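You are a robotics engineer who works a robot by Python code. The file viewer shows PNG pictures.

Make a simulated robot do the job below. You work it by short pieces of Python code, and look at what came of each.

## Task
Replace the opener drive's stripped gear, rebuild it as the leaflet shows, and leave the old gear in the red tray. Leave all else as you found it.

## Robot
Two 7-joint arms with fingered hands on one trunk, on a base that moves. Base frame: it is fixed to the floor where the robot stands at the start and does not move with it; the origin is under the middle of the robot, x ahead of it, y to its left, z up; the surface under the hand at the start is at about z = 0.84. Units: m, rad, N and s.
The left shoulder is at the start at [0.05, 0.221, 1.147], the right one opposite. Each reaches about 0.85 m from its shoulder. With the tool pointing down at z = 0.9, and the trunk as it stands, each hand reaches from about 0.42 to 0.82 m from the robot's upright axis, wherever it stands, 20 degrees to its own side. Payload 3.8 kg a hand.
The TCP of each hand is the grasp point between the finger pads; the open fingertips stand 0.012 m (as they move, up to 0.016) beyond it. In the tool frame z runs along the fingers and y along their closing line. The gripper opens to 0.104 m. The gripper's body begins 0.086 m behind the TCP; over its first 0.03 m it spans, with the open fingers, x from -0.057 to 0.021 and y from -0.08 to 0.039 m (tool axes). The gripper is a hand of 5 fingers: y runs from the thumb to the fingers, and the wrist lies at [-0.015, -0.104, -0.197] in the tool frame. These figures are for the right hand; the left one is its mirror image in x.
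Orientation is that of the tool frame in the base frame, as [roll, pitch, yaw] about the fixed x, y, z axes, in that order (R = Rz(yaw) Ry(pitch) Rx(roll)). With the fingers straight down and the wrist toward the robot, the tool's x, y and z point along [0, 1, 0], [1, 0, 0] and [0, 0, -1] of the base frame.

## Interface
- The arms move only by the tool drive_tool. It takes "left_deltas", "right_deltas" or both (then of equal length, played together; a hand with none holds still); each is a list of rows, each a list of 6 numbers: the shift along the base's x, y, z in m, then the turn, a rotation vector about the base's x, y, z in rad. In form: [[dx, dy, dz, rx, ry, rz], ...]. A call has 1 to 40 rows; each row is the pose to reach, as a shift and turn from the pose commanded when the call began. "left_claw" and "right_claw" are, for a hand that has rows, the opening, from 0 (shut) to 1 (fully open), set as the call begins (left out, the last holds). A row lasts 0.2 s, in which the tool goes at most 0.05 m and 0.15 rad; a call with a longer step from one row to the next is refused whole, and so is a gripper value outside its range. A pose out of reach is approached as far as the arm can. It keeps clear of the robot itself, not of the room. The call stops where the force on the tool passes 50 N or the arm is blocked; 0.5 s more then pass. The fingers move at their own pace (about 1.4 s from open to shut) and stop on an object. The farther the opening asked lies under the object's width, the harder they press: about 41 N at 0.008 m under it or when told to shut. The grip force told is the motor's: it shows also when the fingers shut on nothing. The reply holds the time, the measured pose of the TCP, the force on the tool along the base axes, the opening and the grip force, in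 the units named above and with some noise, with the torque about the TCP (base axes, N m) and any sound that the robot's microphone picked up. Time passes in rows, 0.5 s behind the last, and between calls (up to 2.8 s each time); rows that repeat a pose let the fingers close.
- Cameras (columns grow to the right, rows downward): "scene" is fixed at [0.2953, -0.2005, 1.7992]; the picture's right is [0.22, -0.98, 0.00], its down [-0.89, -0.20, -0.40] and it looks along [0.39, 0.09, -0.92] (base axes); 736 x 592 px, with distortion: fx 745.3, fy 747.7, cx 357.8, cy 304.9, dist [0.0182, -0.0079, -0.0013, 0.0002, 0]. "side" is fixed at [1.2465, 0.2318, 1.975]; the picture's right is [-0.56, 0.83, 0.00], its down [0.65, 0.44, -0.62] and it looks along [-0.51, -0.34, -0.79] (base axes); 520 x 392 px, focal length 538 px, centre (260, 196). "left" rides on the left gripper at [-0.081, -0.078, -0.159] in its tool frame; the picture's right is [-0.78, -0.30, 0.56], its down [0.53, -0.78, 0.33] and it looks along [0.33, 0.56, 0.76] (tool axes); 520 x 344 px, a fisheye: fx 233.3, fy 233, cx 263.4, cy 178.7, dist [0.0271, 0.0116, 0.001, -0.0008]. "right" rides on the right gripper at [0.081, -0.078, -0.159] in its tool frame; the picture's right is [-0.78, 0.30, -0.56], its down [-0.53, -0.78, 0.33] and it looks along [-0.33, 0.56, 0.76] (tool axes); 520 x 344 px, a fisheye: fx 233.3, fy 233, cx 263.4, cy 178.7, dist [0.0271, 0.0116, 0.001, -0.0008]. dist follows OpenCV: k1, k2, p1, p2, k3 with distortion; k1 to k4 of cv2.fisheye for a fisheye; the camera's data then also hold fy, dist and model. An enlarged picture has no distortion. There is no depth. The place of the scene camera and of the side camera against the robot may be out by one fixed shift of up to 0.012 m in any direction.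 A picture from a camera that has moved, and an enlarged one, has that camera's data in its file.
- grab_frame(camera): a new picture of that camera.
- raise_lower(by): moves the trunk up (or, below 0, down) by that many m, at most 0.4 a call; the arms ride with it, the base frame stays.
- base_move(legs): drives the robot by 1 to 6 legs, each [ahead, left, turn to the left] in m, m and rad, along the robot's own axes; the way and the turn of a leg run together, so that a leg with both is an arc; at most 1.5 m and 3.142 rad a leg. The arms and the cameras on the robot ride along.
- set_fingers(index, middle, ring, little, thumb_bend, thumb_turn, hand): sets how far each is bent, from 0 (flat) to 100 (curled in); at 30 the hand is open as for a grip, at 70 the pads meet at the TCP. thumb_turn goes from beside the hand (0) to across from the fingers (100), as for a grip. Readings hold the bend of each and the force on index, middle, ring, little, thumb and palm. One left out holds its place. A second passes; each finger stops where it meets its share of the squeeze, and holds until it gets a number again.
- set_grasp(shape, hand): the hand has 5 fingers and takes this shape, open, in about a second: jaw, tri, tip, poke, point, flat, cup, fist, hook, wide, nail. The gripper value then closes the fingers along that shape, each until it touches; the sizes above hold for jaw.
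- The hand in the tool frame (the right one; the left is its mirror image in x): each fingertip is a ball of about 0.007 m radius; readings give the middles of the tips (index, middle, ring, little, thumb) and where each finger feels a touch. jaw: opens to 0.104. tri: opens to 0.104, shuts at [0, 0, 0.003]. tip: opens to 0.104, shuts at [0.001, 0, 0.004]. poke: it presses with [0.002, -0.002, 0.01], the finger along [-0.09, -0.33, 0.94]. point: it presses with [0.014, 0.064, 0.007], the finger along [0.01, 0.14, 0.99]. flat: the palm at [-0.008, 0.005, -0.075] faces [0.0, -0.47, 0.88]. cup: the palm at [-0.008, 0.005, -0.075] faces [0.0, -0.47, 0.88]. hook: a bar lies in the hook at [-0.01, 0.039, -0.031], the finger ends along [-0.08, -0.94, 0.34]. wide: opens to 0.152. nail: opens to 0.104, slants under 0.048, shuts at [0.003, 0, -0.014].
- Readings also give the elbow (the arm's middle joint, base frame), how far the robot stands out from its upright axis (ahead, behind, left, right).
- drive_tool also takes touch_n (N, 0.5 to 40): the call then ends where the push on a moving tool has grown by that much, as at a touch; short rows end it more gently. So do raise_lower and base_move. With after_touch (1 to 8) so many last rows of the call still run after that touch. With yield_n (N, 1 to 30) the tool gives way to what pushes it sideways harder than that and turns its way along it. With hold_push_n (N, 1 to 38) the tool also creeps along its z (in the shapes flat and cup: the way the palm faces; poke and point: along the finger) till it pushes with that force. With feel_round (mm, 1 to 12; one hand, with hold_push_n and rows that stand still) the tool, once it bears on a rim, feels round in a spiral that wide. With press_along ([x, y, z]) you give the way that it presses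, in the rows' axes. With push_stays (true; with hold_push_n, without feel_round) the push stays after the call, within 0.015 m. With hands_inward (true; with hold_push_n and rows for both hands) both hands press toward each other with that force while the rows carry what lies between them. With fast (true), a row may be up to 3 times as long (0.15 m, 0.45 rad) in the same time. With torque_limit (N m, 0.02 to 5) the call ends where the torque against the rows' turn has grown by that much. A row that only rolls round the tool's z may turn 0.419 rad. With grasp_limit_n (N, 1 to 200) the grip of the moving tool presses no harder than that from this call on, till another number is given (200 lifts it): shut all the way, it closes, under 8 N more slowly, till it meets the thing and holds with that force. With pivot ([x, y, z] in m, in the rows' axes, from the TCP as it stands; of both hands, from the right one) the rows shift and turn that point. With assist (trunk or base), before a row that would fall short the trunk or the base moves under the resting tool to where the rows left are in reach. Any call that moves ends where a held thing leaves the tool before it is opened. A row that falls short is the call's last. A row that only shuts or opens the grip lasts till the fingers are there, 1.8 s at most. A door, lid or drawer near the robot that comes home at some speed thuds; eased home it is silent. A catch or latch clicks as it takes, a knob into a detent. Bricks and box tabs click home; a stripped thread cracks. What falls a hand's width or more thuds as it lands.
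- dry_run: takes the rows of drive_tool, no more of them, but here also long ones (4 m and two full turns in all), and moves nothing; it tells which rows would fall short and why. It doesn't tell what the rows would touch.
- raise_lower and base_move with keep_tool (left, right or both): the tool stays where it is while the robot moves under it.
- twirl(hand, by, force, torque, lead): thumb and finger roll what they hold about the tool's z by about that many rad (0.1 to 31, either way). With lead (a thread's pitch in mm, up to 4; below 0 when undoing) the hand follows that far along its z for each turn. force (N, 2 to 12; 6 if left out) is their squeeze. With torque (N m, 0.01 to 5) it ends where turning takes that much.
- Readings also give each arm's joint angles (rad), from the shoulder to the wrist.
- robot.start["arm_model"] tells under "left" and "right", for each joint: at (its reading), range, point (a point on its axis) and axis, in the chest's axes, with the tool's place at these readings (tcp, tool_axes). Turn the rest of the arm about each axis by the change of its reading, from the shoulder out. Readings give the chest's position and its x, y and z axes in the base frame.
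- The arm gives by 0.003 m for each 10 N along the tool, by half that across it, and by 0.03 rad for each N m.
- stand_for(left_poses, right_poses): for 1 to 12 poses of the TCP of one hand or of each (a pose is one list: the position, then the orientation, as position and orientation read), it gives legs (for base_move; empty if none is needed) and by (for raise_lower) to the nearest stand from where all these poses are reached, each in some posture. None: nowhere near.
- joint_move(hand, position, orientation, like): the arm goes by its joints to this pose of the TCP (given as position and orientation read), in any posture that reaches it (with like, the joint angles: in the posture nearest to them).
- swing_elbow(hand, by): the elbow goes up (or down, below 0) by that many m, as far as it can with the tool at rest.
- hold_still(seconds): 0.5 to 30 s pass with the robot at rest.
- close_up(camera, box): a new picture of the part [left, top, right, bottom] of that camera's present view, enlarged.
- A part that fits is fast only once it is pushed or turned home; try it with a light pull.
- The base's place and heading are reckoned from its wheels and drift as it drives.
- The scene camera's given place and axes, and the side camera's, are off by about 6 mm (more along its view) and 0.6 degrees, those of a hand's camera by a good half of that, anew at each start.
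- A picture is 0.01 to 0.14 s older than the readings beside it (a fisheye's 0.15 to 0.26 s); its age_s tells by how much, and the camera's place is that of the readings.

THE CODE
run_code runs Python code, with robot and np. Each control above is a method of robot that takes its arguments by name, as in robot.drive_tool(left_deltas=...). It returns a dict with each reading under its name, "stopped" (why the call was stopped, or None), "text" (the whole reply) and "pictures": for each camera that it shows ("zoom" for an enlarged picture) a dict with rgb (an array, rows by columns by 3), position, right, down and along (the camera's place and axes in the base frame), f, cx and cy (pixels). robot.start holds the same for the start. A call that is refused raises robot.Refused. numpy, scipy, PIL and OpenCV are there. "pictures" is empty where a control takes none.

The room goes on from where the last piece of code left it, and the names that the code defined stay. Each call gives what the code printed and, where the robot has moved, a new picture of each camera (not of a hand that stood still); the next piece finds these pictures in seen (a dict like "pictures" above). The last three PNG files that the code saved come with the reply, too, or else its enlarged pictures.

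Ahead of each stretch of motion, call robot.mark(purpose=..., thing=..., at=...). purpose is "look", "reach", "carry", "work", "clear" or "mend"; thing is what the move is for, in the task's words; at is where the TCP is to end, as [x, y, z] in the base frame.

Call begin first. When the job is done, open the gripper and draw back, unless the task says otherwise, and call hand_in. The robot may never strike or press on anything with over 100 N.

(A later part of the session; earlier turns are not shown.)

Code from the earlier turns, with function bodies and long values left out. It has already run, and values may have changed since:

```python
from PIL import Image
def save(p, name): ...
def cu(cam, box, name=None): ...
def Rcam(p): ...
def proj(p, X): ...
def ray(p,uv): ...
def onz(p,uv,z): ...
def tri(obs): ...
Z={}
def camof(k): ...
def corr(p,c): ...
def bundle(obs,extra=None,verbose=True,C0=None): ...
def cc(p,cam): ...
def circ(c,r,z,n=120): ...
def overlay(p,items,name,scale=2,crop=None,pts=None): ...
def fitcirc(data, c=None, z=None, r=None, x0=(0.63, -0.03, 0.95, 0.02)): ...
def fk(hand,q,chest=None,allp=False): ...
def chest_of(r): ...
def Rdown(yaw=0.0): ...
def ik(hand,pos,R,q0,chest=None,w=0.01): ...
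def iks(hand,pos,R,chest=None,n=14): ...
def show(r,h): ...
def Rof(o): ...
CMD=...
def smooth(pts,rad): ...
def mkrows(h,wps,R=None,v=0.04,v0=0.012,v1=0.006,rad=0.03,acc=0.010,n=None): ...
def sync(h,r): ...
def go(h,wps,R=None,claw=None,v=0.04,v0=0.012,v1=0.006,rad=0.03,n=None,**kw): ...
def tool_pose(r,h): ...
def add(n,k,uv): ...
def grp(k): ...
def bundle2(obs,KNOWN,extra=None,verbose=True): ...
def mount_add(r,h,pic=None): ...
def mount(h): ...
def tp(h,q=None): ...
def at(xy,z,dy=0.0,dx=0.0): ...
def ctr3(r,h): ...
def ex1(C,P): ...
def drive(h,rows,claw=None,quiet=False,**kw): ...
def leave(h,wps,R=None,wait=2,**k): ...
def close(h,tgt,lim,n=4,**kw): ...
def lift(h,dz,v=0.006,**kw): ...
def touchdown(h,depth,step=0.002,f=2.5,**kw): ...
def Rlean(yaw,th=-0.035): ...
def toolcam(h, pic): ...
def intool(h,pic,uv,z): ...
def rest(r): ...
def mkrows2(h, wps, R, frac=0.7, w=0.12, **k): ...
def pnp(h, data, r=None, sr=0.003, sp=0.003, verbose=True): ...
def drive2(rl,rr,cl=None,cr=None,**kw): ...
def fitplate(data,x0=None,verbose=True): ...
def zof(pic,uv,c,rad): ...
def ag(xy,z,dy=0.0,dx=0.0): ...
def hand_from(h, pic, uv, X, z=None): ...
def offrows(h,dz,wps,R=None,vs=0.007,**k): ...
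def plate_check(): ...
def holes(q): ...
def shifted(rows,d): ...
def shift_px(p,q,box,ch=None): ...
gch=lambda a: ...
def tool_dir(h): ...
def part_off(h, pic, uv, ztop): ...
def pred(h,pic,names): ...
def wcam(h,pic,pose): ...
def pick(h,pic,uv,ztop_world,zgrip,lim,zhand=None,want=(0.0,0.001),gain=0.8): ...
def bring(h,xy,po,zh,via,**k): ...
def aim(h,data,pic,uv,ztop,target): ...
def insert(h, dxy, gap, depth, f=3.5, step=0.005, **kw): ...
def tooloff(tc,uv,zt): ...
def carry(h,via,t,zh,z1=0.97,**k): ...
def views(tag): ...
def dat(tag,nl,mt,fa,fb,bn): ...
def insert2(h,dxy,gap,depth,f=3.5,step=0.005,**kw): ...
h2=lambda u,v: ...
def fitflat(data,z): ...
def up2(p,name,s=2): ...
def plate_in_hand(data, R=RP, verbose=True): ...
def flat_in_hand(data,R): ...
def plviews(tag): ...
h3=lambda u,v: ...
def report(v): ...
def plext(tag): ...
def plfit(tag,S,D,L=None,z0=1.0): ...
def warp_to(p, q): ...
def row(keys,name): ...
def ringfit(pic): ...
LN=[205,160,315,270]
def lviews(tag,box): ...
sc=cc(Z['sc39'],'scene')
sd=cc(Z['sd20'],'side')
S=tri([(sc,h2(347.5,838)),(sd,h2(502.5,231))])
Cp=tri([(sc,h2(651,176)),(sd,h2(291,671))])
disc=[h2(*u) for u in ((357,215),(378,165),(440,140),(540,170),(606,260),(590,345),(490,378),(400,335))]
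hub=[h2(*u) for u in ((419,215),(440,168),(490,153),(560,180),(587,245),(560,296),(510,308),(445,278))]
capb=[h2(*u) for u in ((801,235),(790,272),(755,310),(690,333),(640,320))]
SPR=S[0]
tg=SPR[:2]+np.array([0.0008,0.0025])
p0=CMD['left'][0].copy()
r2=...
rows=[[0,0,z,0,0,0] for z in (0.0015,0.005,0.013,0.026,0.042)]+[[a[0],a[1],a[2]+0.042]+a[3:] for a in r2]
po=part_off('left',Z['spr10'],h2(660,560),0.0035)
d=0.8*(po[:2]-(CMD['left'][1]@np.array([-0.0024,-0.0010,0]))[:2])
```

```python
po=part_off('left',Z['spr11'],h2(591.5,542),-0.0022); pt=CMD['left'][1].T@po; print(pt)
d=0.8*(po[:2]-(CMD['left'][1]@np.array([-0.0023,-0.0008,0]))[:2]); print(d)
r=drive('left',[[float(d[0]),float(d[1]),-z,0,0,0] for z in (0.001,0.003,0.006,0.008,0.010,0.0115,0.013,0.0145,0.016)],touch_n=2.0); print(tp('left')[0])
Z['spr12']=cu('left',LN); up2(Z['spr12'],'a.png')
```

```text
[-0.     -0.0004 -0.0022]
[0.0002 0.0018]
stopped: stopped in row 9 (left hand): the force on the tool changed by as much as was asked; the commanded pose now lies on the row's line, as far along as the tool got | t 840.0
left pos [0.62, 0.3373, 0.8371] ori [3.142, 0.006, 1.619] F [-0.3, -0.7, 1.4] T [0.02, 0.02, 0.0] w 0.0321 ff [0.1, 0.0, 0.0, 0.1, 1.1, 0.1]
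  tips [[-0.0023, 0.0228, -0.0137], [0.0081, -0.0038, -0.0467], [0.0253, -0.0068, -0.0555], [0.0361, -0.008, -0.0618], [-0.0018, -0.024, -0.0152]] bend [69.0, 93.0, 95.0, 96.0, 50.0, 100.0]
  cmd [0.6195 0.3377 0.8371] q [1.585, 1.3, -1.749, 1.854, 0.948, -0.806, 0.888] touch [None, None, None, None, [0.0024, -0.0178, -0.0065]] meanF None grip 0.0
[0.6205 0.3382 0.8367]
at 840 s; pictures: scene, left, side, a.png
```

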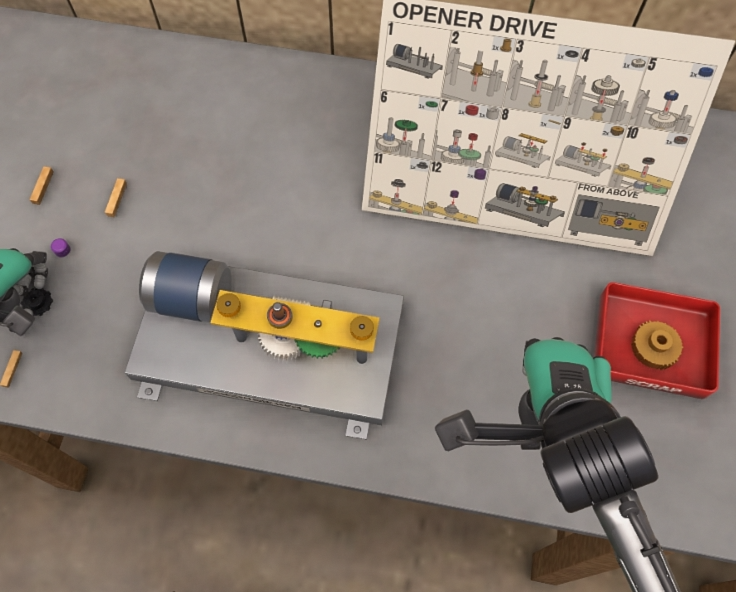

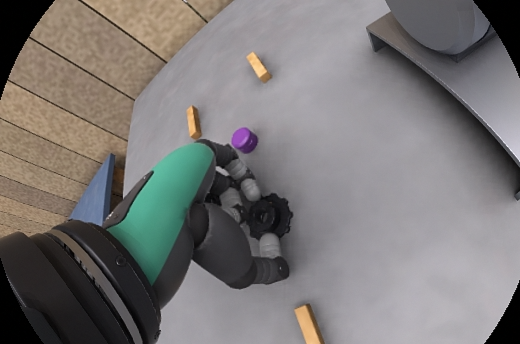

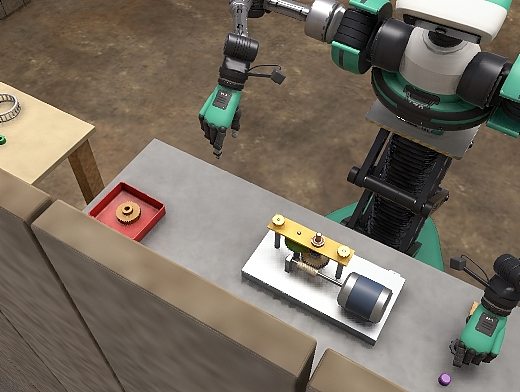

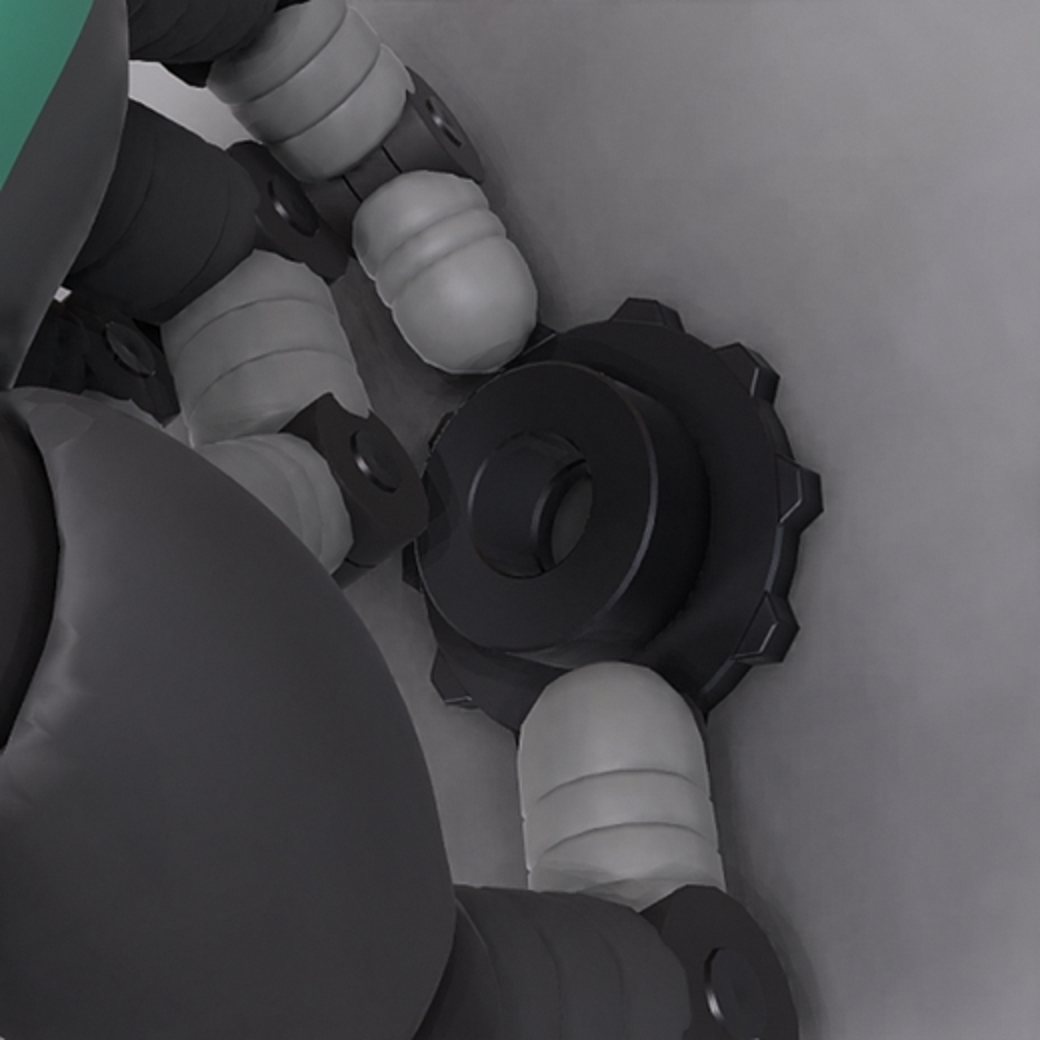

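```python
for zt in (-0.015,-0.016,-0.017): print(zt,np.round(CMD['left'][1].T@part_off('left',Z['spr12'],h2(530,504),zt),4))
q=cu('left',[238,180,283,225]); a=np.asarray(q['rgb']).astype(float); a=(255*(a/255)**0.55).astype(np.uint8)
Image.fromarray(a).resize((1040,1040),Image.BICUBIC).save('a.png')
q=cu('scene',[5,265,75,321]); a=np.asarray(q['rgb']).astype(float); a=(255*(a/255)**0.6).astype(np.uint8); Image.fromarray(a).save('b.png')
```

```text
-0.015 [-0.0019 -0.0004 -0.015 ]
-0.016 [-0.0024 -0.0009 -0.016 ]
-0.017 [-0.003  -0.0014 -0.017 ]
at 840 s; pictures: a.png, b.png
```

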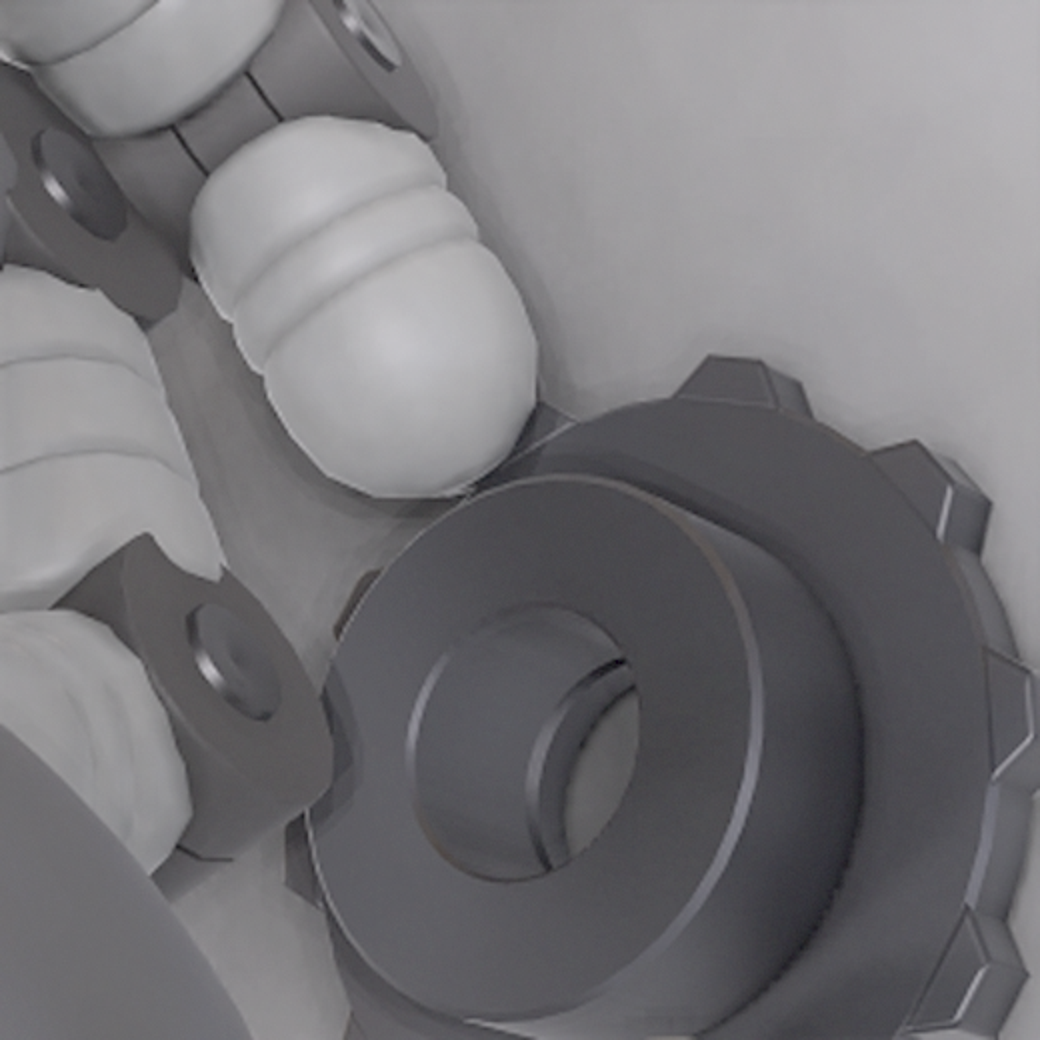

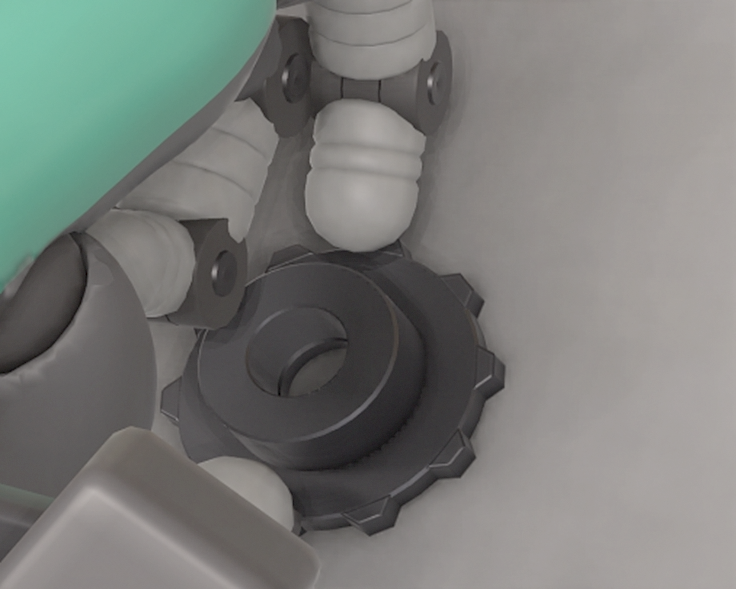

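```python
import inspect
Z['s_a']=cu('left',LN); up2(Z['s_a'],'a.png')
Z['s_b']=cu('scene',[210,265,390,380],'b.png')
Z['s_c']=cu('side',[258,195,368,278],'c.png')
```

```text
at 840 s; pictures: a.png, b.png, c.png
```

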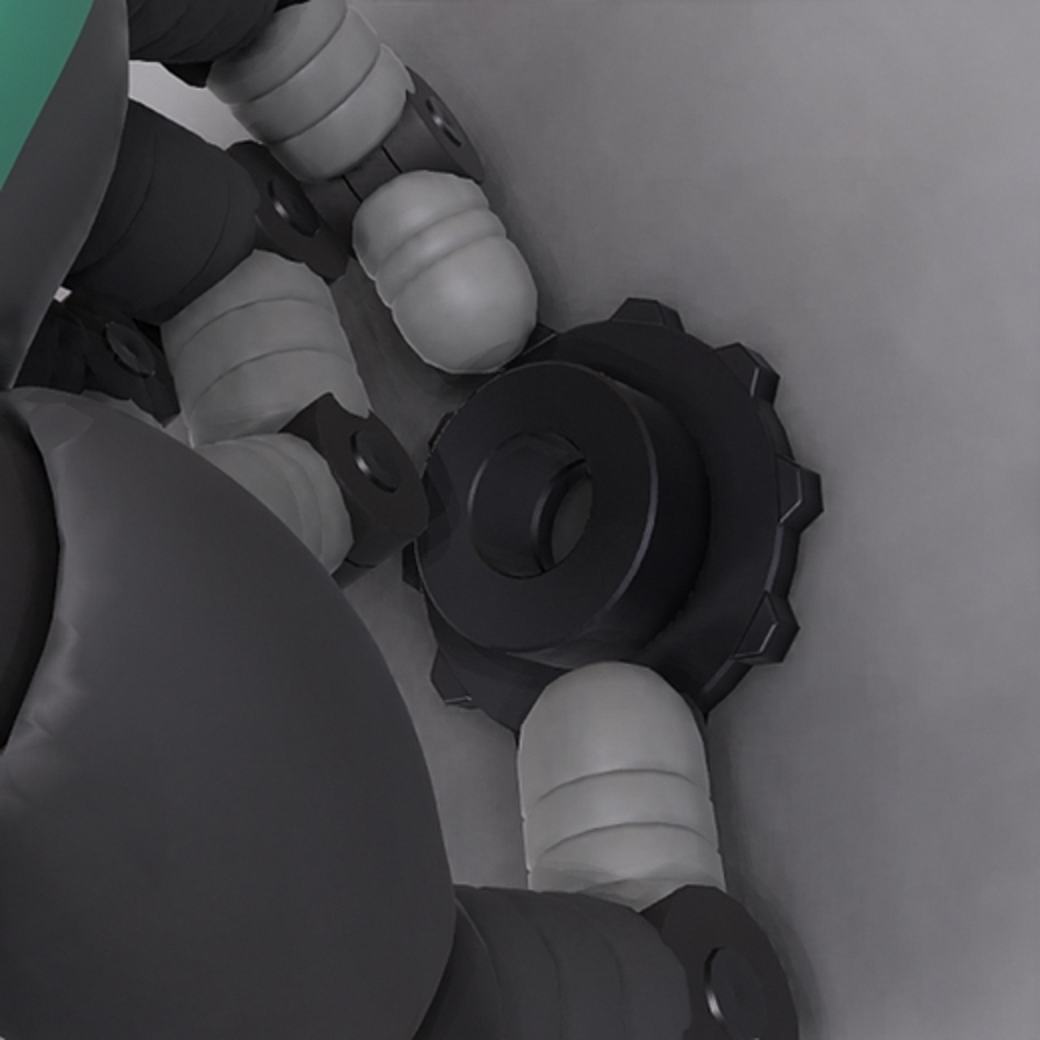

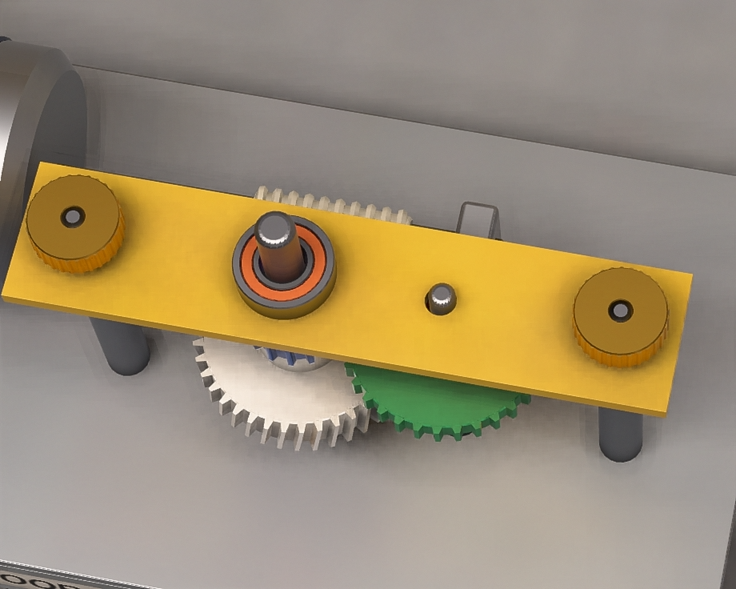

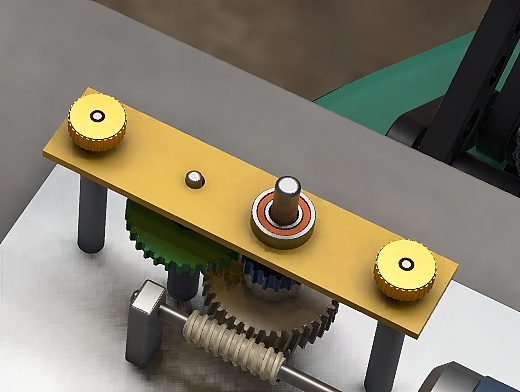

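```python
h='left'
robot.mark(purpose='reach',thing='black sprocket',at=[0.6195,0.3377,0.838])
r=drive(h,[[0,0,0.001,0,0,0]]*3,claw=0.0,grasp_limit_n=7)
Z['s_a']=cu('left',LN); up2(Z['s_a'],'a.png')
```

```text
stopped: None | t 841.1
left pos [0.6199, 0.3375, 0.8368] ori [3.142, 0.006, 1.619] F [0.8, -0.8, 0.7] T [-0.01, -0.02, 0.02] w 0.0265 ff [6.6, 0.1, 0.0, 0.0, 7.3, 0.0]
  tips [[-0.002, 0.0198, -0.0141], [0.0083, -0.0039, -0.0511], [0.0253, -0.0077, -0.0585], [0.0364, -0.0075, -0.0643], [-0.0019, -0.0214, -0.0149]] bend [71.0, 96.0, 98.0, 99.0, 50.0, 100.0]
  cmd [0.6195 0.3377 0.8381] q [1.585, 1.3, -1.749, 1.854, 0.946, -0.806, 0.89] touch [[0.0004, 0.0159, -0.0069], None, None, None, [-0.002, -0.0159, -0.0137]] meanF [0.04, -0.06, 0.53] grip 7.1
at 841 s; pictures: scene, left, side, a.png
```

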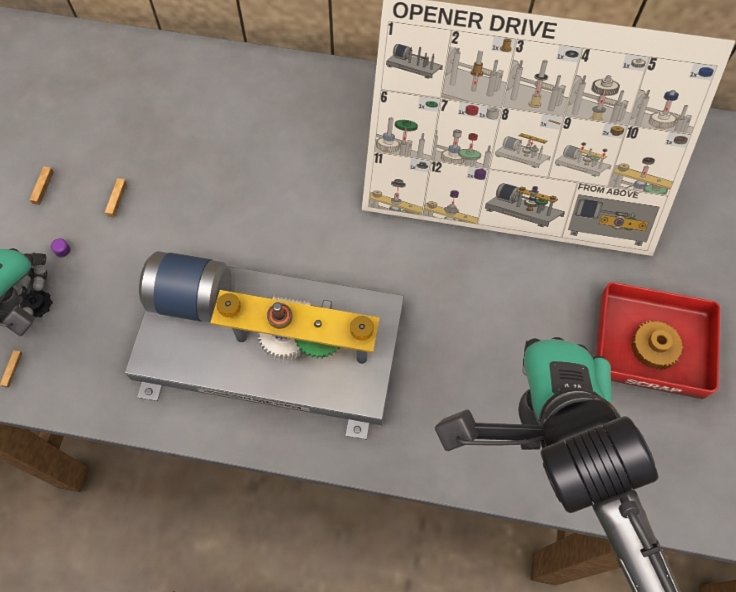

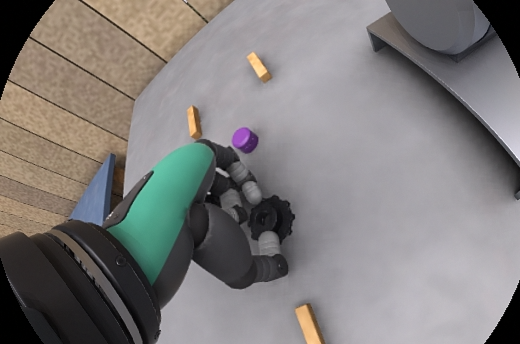

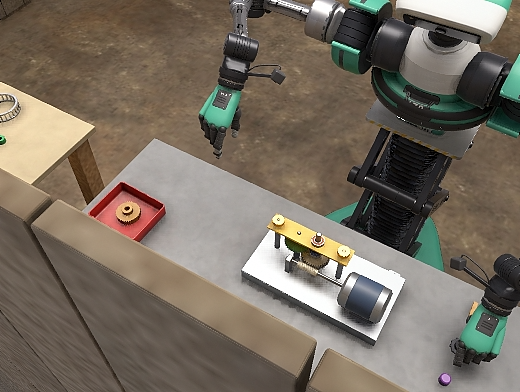

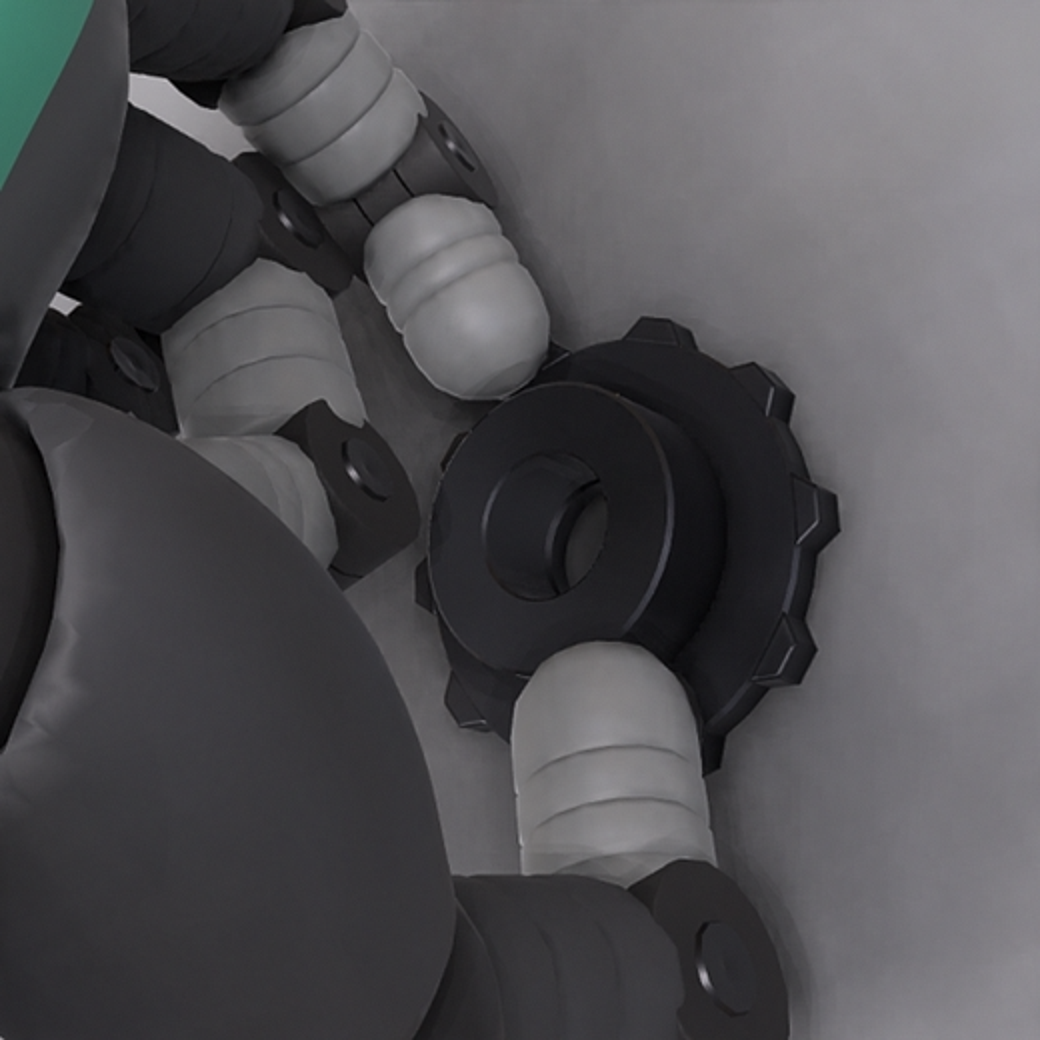

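```python
robot.mark(purpose='mend',thing='black sprocket',at=[0.6172,0.3376,0.8392])
r=drive(h,[[0,0,0.0006,0,0,0],[-0.0005,0,0.0014,0,0,0],[-0.0022,0,0.0014,0,0,0],[-0.0022,0,0.0012,0,0,0]],claw=0.030,grasp_limit_n=7)
Z['s_a']=cu('left',LN); up2(Z['s_a'],'a.png'); print(tp(h)[0])
```

```text
stopped: None | t 842.5
left pos [0.6182, 0.3381, 0.8389] ori [3.142, 0.006, 1.619] F [-0.1, 0.6, -1.4] T [0.03, 0.0, 0.0] w 0.0297 ff [0.0, 0.1, 0.0, 0.0, 0.0, 0.0]
  tips [[-0.0016, 0.0218, -0.0151], [0.0077, -0.0041, -0.0477], [0.0254, -0.0072, -0.0564], [0.0375, -0.0079, -0.0632], [-0.0023, -0.0233, -0.0145]] bend [70.0, 93.0, 96.0, 97.0, 50.0, 100.0]
  cmd [0.6173 0.3377 0.8393] q [1.585, 1.311, -1.745, 1.866, 0.946, -0.81, 0.888] touch None meanF None grip 0.2
[0.6175 0.3387 0.8383]
at 842 s; pictures: scene, side, a.png
```

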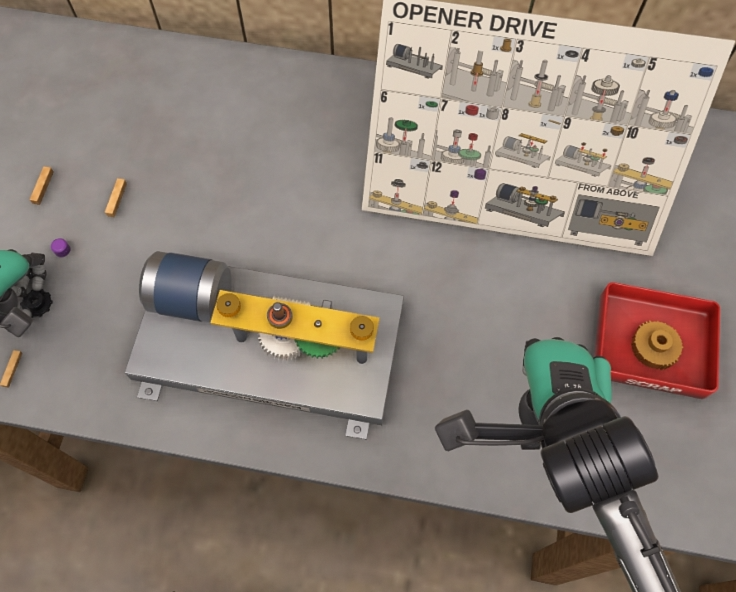

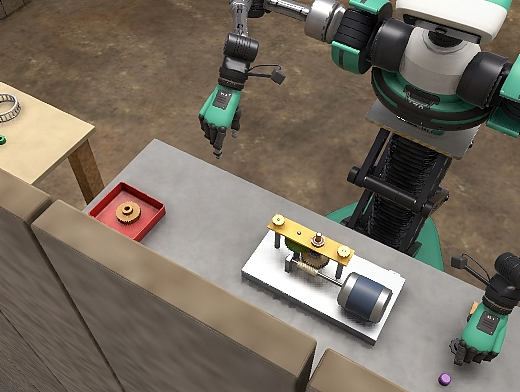

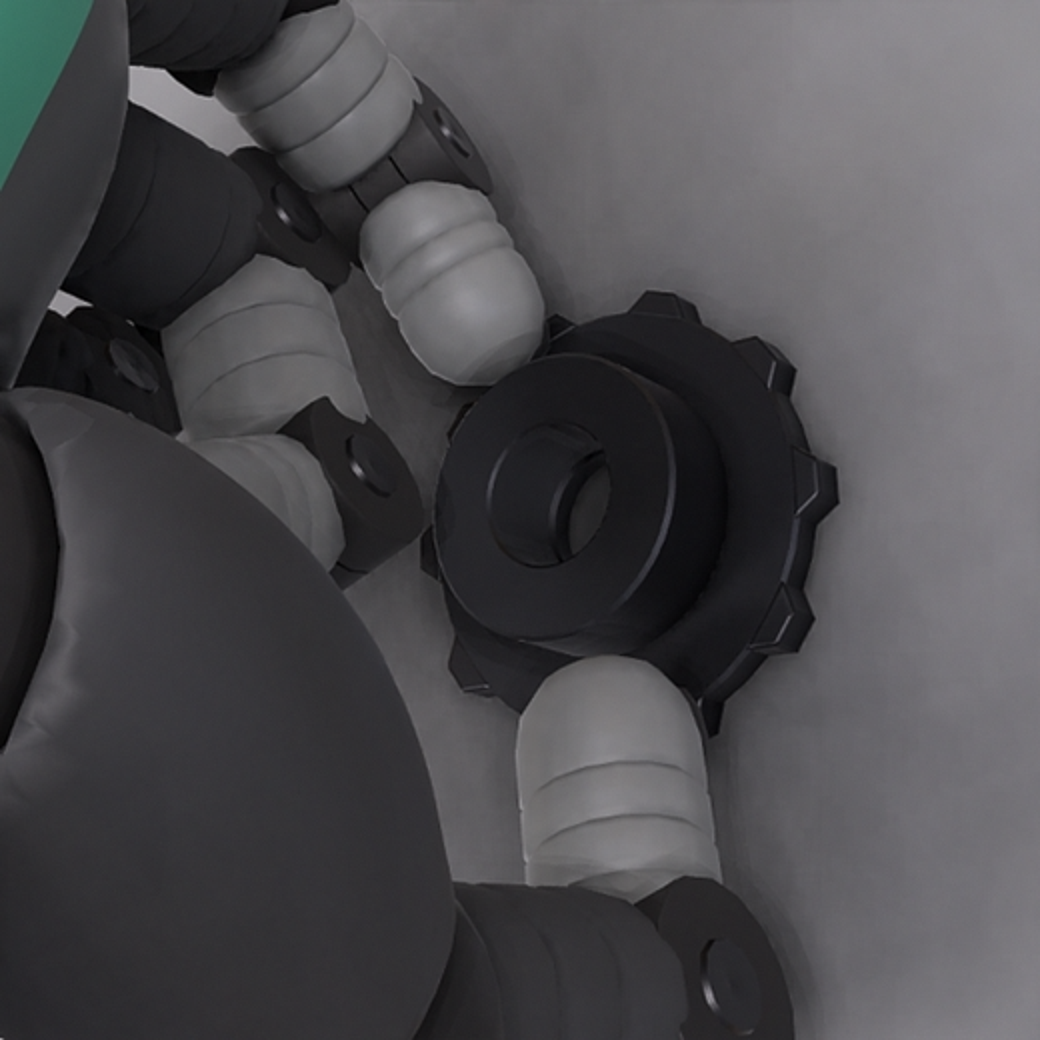

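```python
robot.mark(purpose='reach',thing='black sprocket',at=[0.6173,0.3377,0.839])
r=drive(h,[[0,0,0,0,0,0]]*2,claw=0.0,grasp_limit_n=7)
Z['s_a']=cu('left',LN); up2(Z['s_a'],'a.png'); print(tp(h)[0])
```

```text
stopped: None | t 844.0
left pos [0.6182, 0.3381, 0.8392] ori [3.14, 0.006, 1.619] F [-0.6, 0.8, 1.3] T [0.0, 0.0, 0.0] w 0.0193 ff [7.4, 0.0, 0.1, 0.0, 7.6, 0.0]
  tips [[-0.0032, 0.0173, -0.0122], [0.0079, -0.0037, -0.0556], [0.0242, -0.0079, -0.063], [0.0355, -0.0068, -0.0676], [-0.0034, -0.0196, -0.0148]] bend [72.0, 98.0, 100.0, 100.0, 50.0, 100.0]
  cmd [0.6173 0.3377 0.8393] q [1.587, 1.311, -1.745, 1.866, 0.946, -0.81, 0.888] touch [[-0.003, 0.0118, -0.012], None, None, None, [-0.0016, -0.013, -0.0132]] meanF [-0.1, 0.3, 0.15] grip 6.9
[0.6175 0.3387 0.8385]
at 844 s; pictures: scene, left, side, a.png
```

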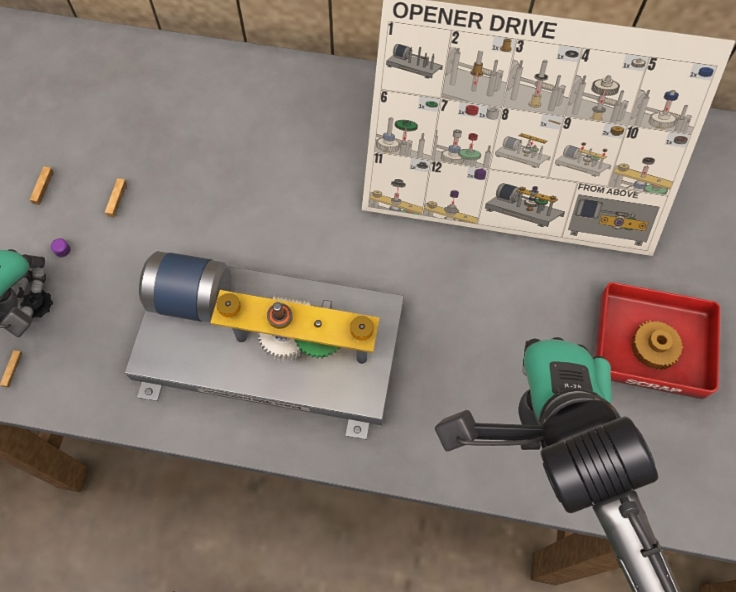

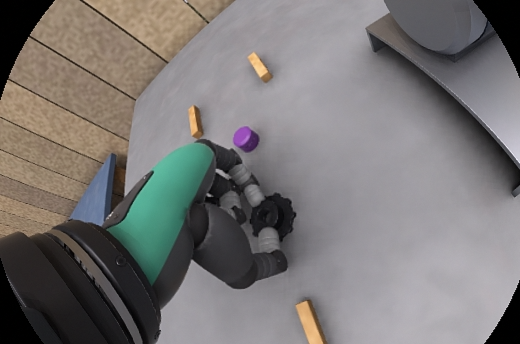

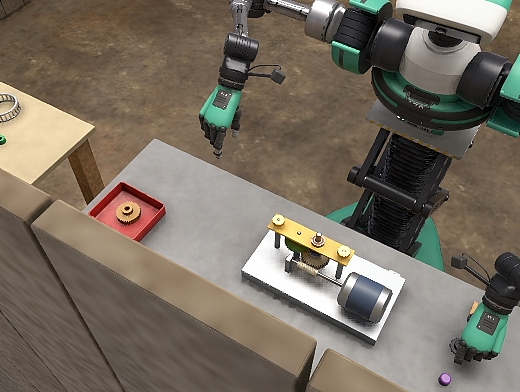

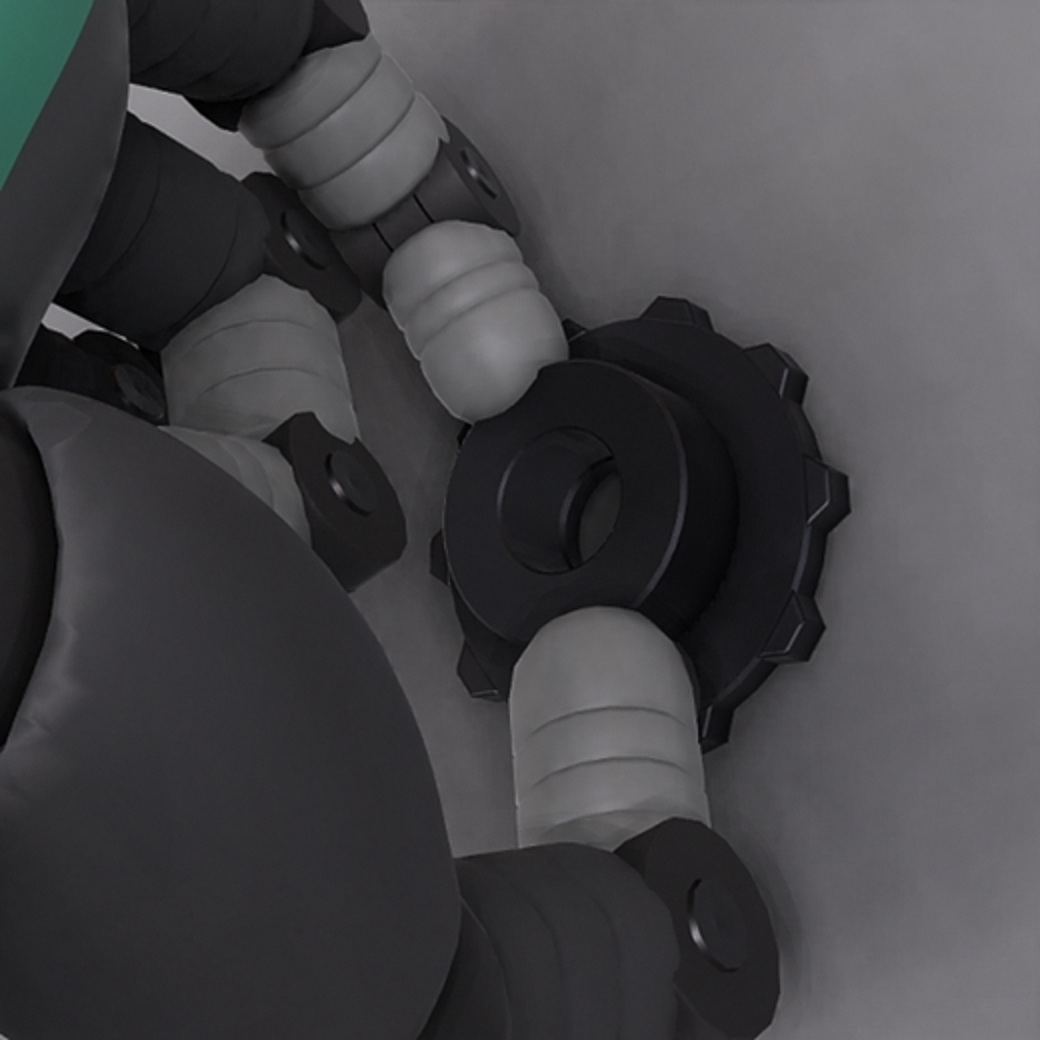

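```python
robot.mark(purpose='carry',thing='black sprocket',at=[0.6283,-0.0243,0.998])
r=lift(h,0.012,grasp_limit_n=7)
Z['s_l']=cu('left',LN); up2(Z['s_l'],'a.png'); print(tp(h)[0])
```

```text
stopped: None | t 845.0
left pos [0.6177, 0.3387, 0.8504] ori [3.14, 0.006, 1.619] F [0.1, -0.5, -0.3] T [0.0, 0.01, 0.02] w 0.0189 ff [7.6, 0.0, 0.1, 0.0, 7.5, 0.0]
  tips [[-0.0032, 0.0173, -0.0122], [0.0075, -0.0019, -0.0589], [0.0252, -0.0048, -0.0654], [0.0368, -0.0048, -0.0701], [-0.0034, -0.0196, -0.0148]] bend [72.0, 100.0, 100.0, 100.0, 50.0, 100.0]
  cmd [0.6173 0.3377 0.8513] q [1.6, 1.319, -1.73, 1.878, 0.97, -0.834, 0.867] touch [[-0.0023, 0.0119, -0.0124], None, None, None, [-0.0021, -0.0137, -0.0122]] meanF None grip 6.8
[0.6172 0.338  0.8506]
at 845 s; pictures: scene, left, side, a.png
```

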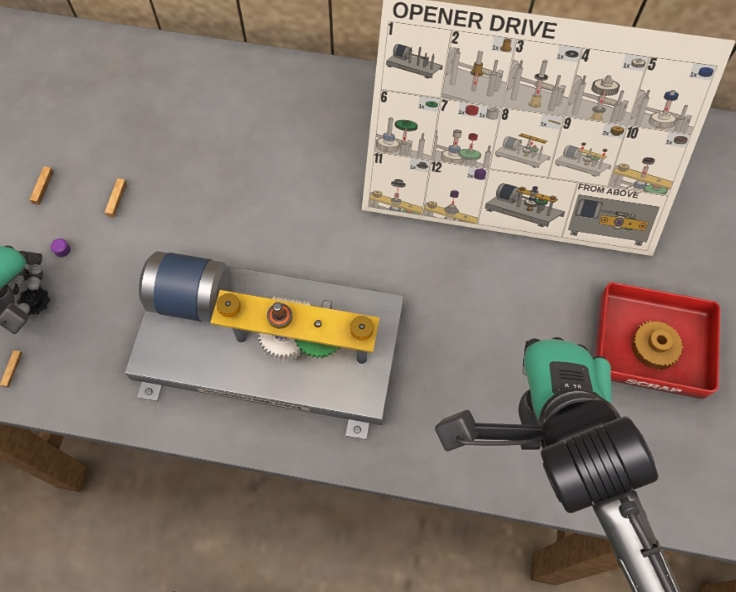

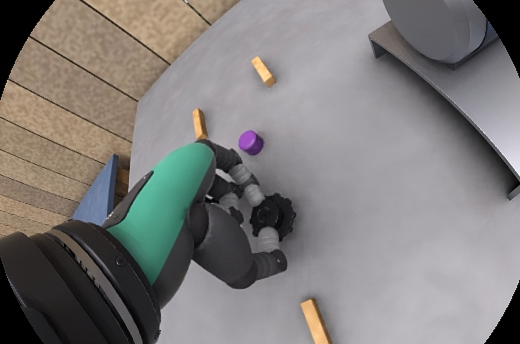

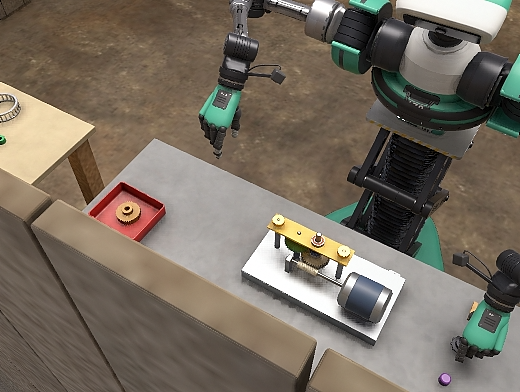

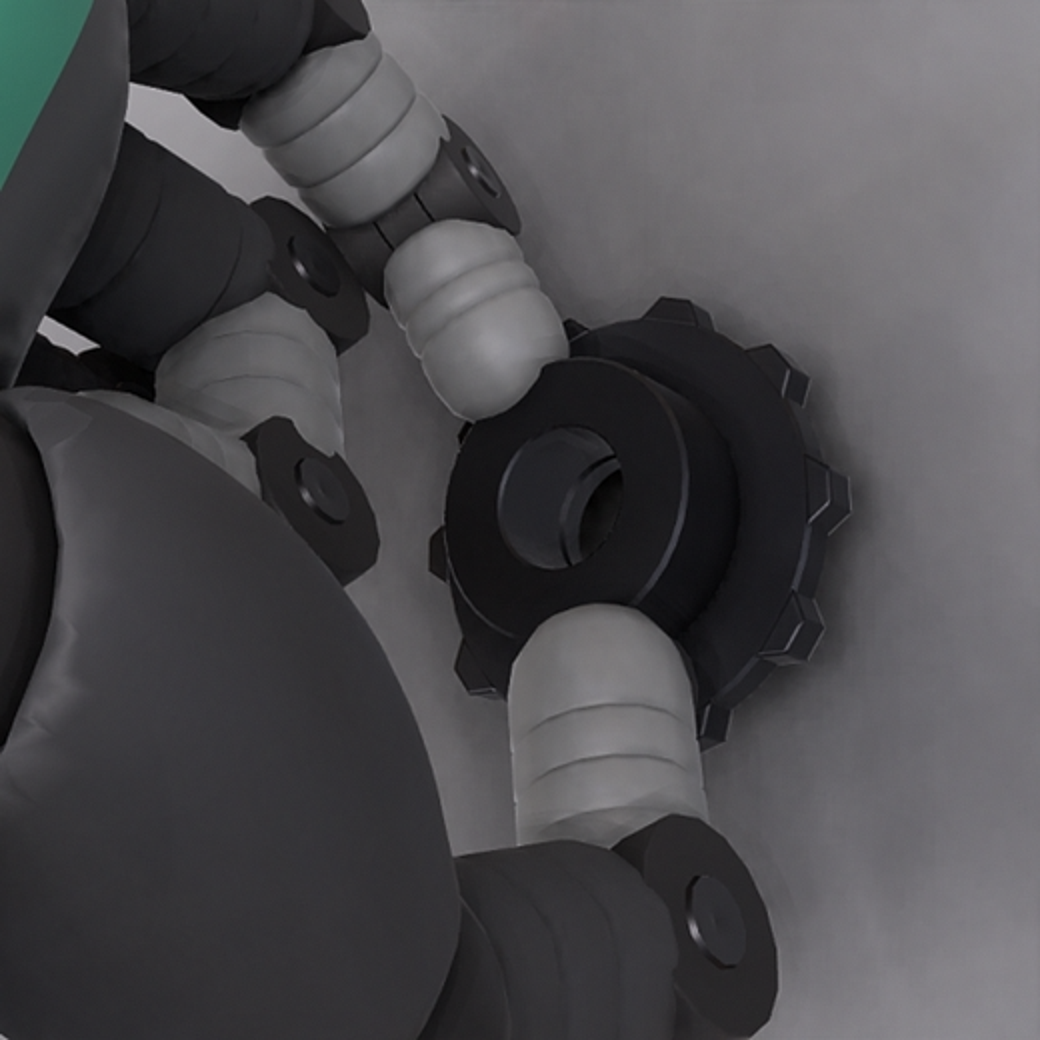

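```python
print(h2(560,498) if True else None)
po=part_off(h,Z['s_l'],h2(560,498),-0.0142); print(po)
tgt=np.array([0.6283,-0.0243])+np.array([-0.0014,-0.0032])-po[:2]; print(tgt)
p0=CMD[h][0].copy()
rows=mkrows(h,[np.array([p0[0],p0[1],0.99]),np.array([0.642,0.07,1.024]),at(tgt,1.024),at(tgt,1.001)],v=0.036,v0=0.006,v1=0.002,acc=0.008,rad=[0.06,0.06,0.015])
print(len(rows)); print(np.round(np.array(rows)[:,:3]+p0,4))
```

```text
(279.75, 248.75)
[-0.0008 -0.0045  0.0142]
[ 0.6277 -0.023 ]
18
[[ 0.6173  0.3377  0.8609]
 [ 0.6173  0.3377  0.8781]
 [ 0.6173  0.3377  0.9028]
 [ 0.6173  0.3375  0.9349]
 [ 0.6181  0.3288  0.9684]
 [ 0.6205  0.3031  0.9909]
 [ 0.6236  0.2693  0.9987]
 [ 0.6268  0.2347  1.0031]
 [ 0.63    0.2002  1.0075]
 [ 0.6332  0.1656  1.0119]
 [ 0.6364  0.1311  1.0162]
 [ 0.6386  0.0964  1.0202]
 [ 0.6385  0.0616  1.0229]
 [ 0.6354  0.0273  1.024 ]
 [ 0.6311 -0.0007  1.024 ]
 [ 0.6281 -0.02    1.0194]
 [ 0.6277 -0.023   1.0067]
 [ 0.6277 -0.023   1.001 ]]
at 845 s; pictures: none, as the robot has not moved
```

```python
robot.mark(purpose='carry',thing='black sprocket',at=[0.6277,-0.023,0.9725])
r=drive(h,rows+[rows[-1]],grasp_limit_n=7); print(tp(h)[0])
lviews('sp',LN)
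```

```text
stopped: None | t 849.0
left pos [0.6283, -0.0229, 0.9996] ori [3.14, 0.006, 1.622] F [0.5, -0.3, -1.4] T [0.0, 0.01, -0.02] w 0.0187 ff [7.2, 0.0, 0.0, 0.0, 7.1, 0.0]
  tips [[-0.0032, 0.0173, -0.0122], [0.0075, -0.0019, -0.0589], [0.0252, -0.0048, -0.0654], [0.0368, -0.0048, -0.0701], [-0.0027, -0.0181, -0.0145]] bend [72.0, 100.0, 100.0, 100.0, 50.0, 100.0]
  cmd [ 0.6277 -0.023   1.001 ] q [1.857, 0.363, -1.58, 1.674, 1.073, -1.464, 1.391] touch [[-0.0028, 0.0123, -0.0124], None, None, None, [-0.0017, -0.0131, -0.0132]] meanF None grip 6.8
[ 0.6284 -0.0246  1.0006]
{'MT': [334.0, 264.5], 'NL': [153.5, 412.4]}
{'ID': [100.2, 314.8], 'NR': [260.3, 206.3]}
{'FRa': [165.2, 248.5], 'FRb': [244.5, 219.3], 'BNR': [257.9, 136.5]}
at 849 s; pictures: scene, left, side, c.png, a.png, b.png
```

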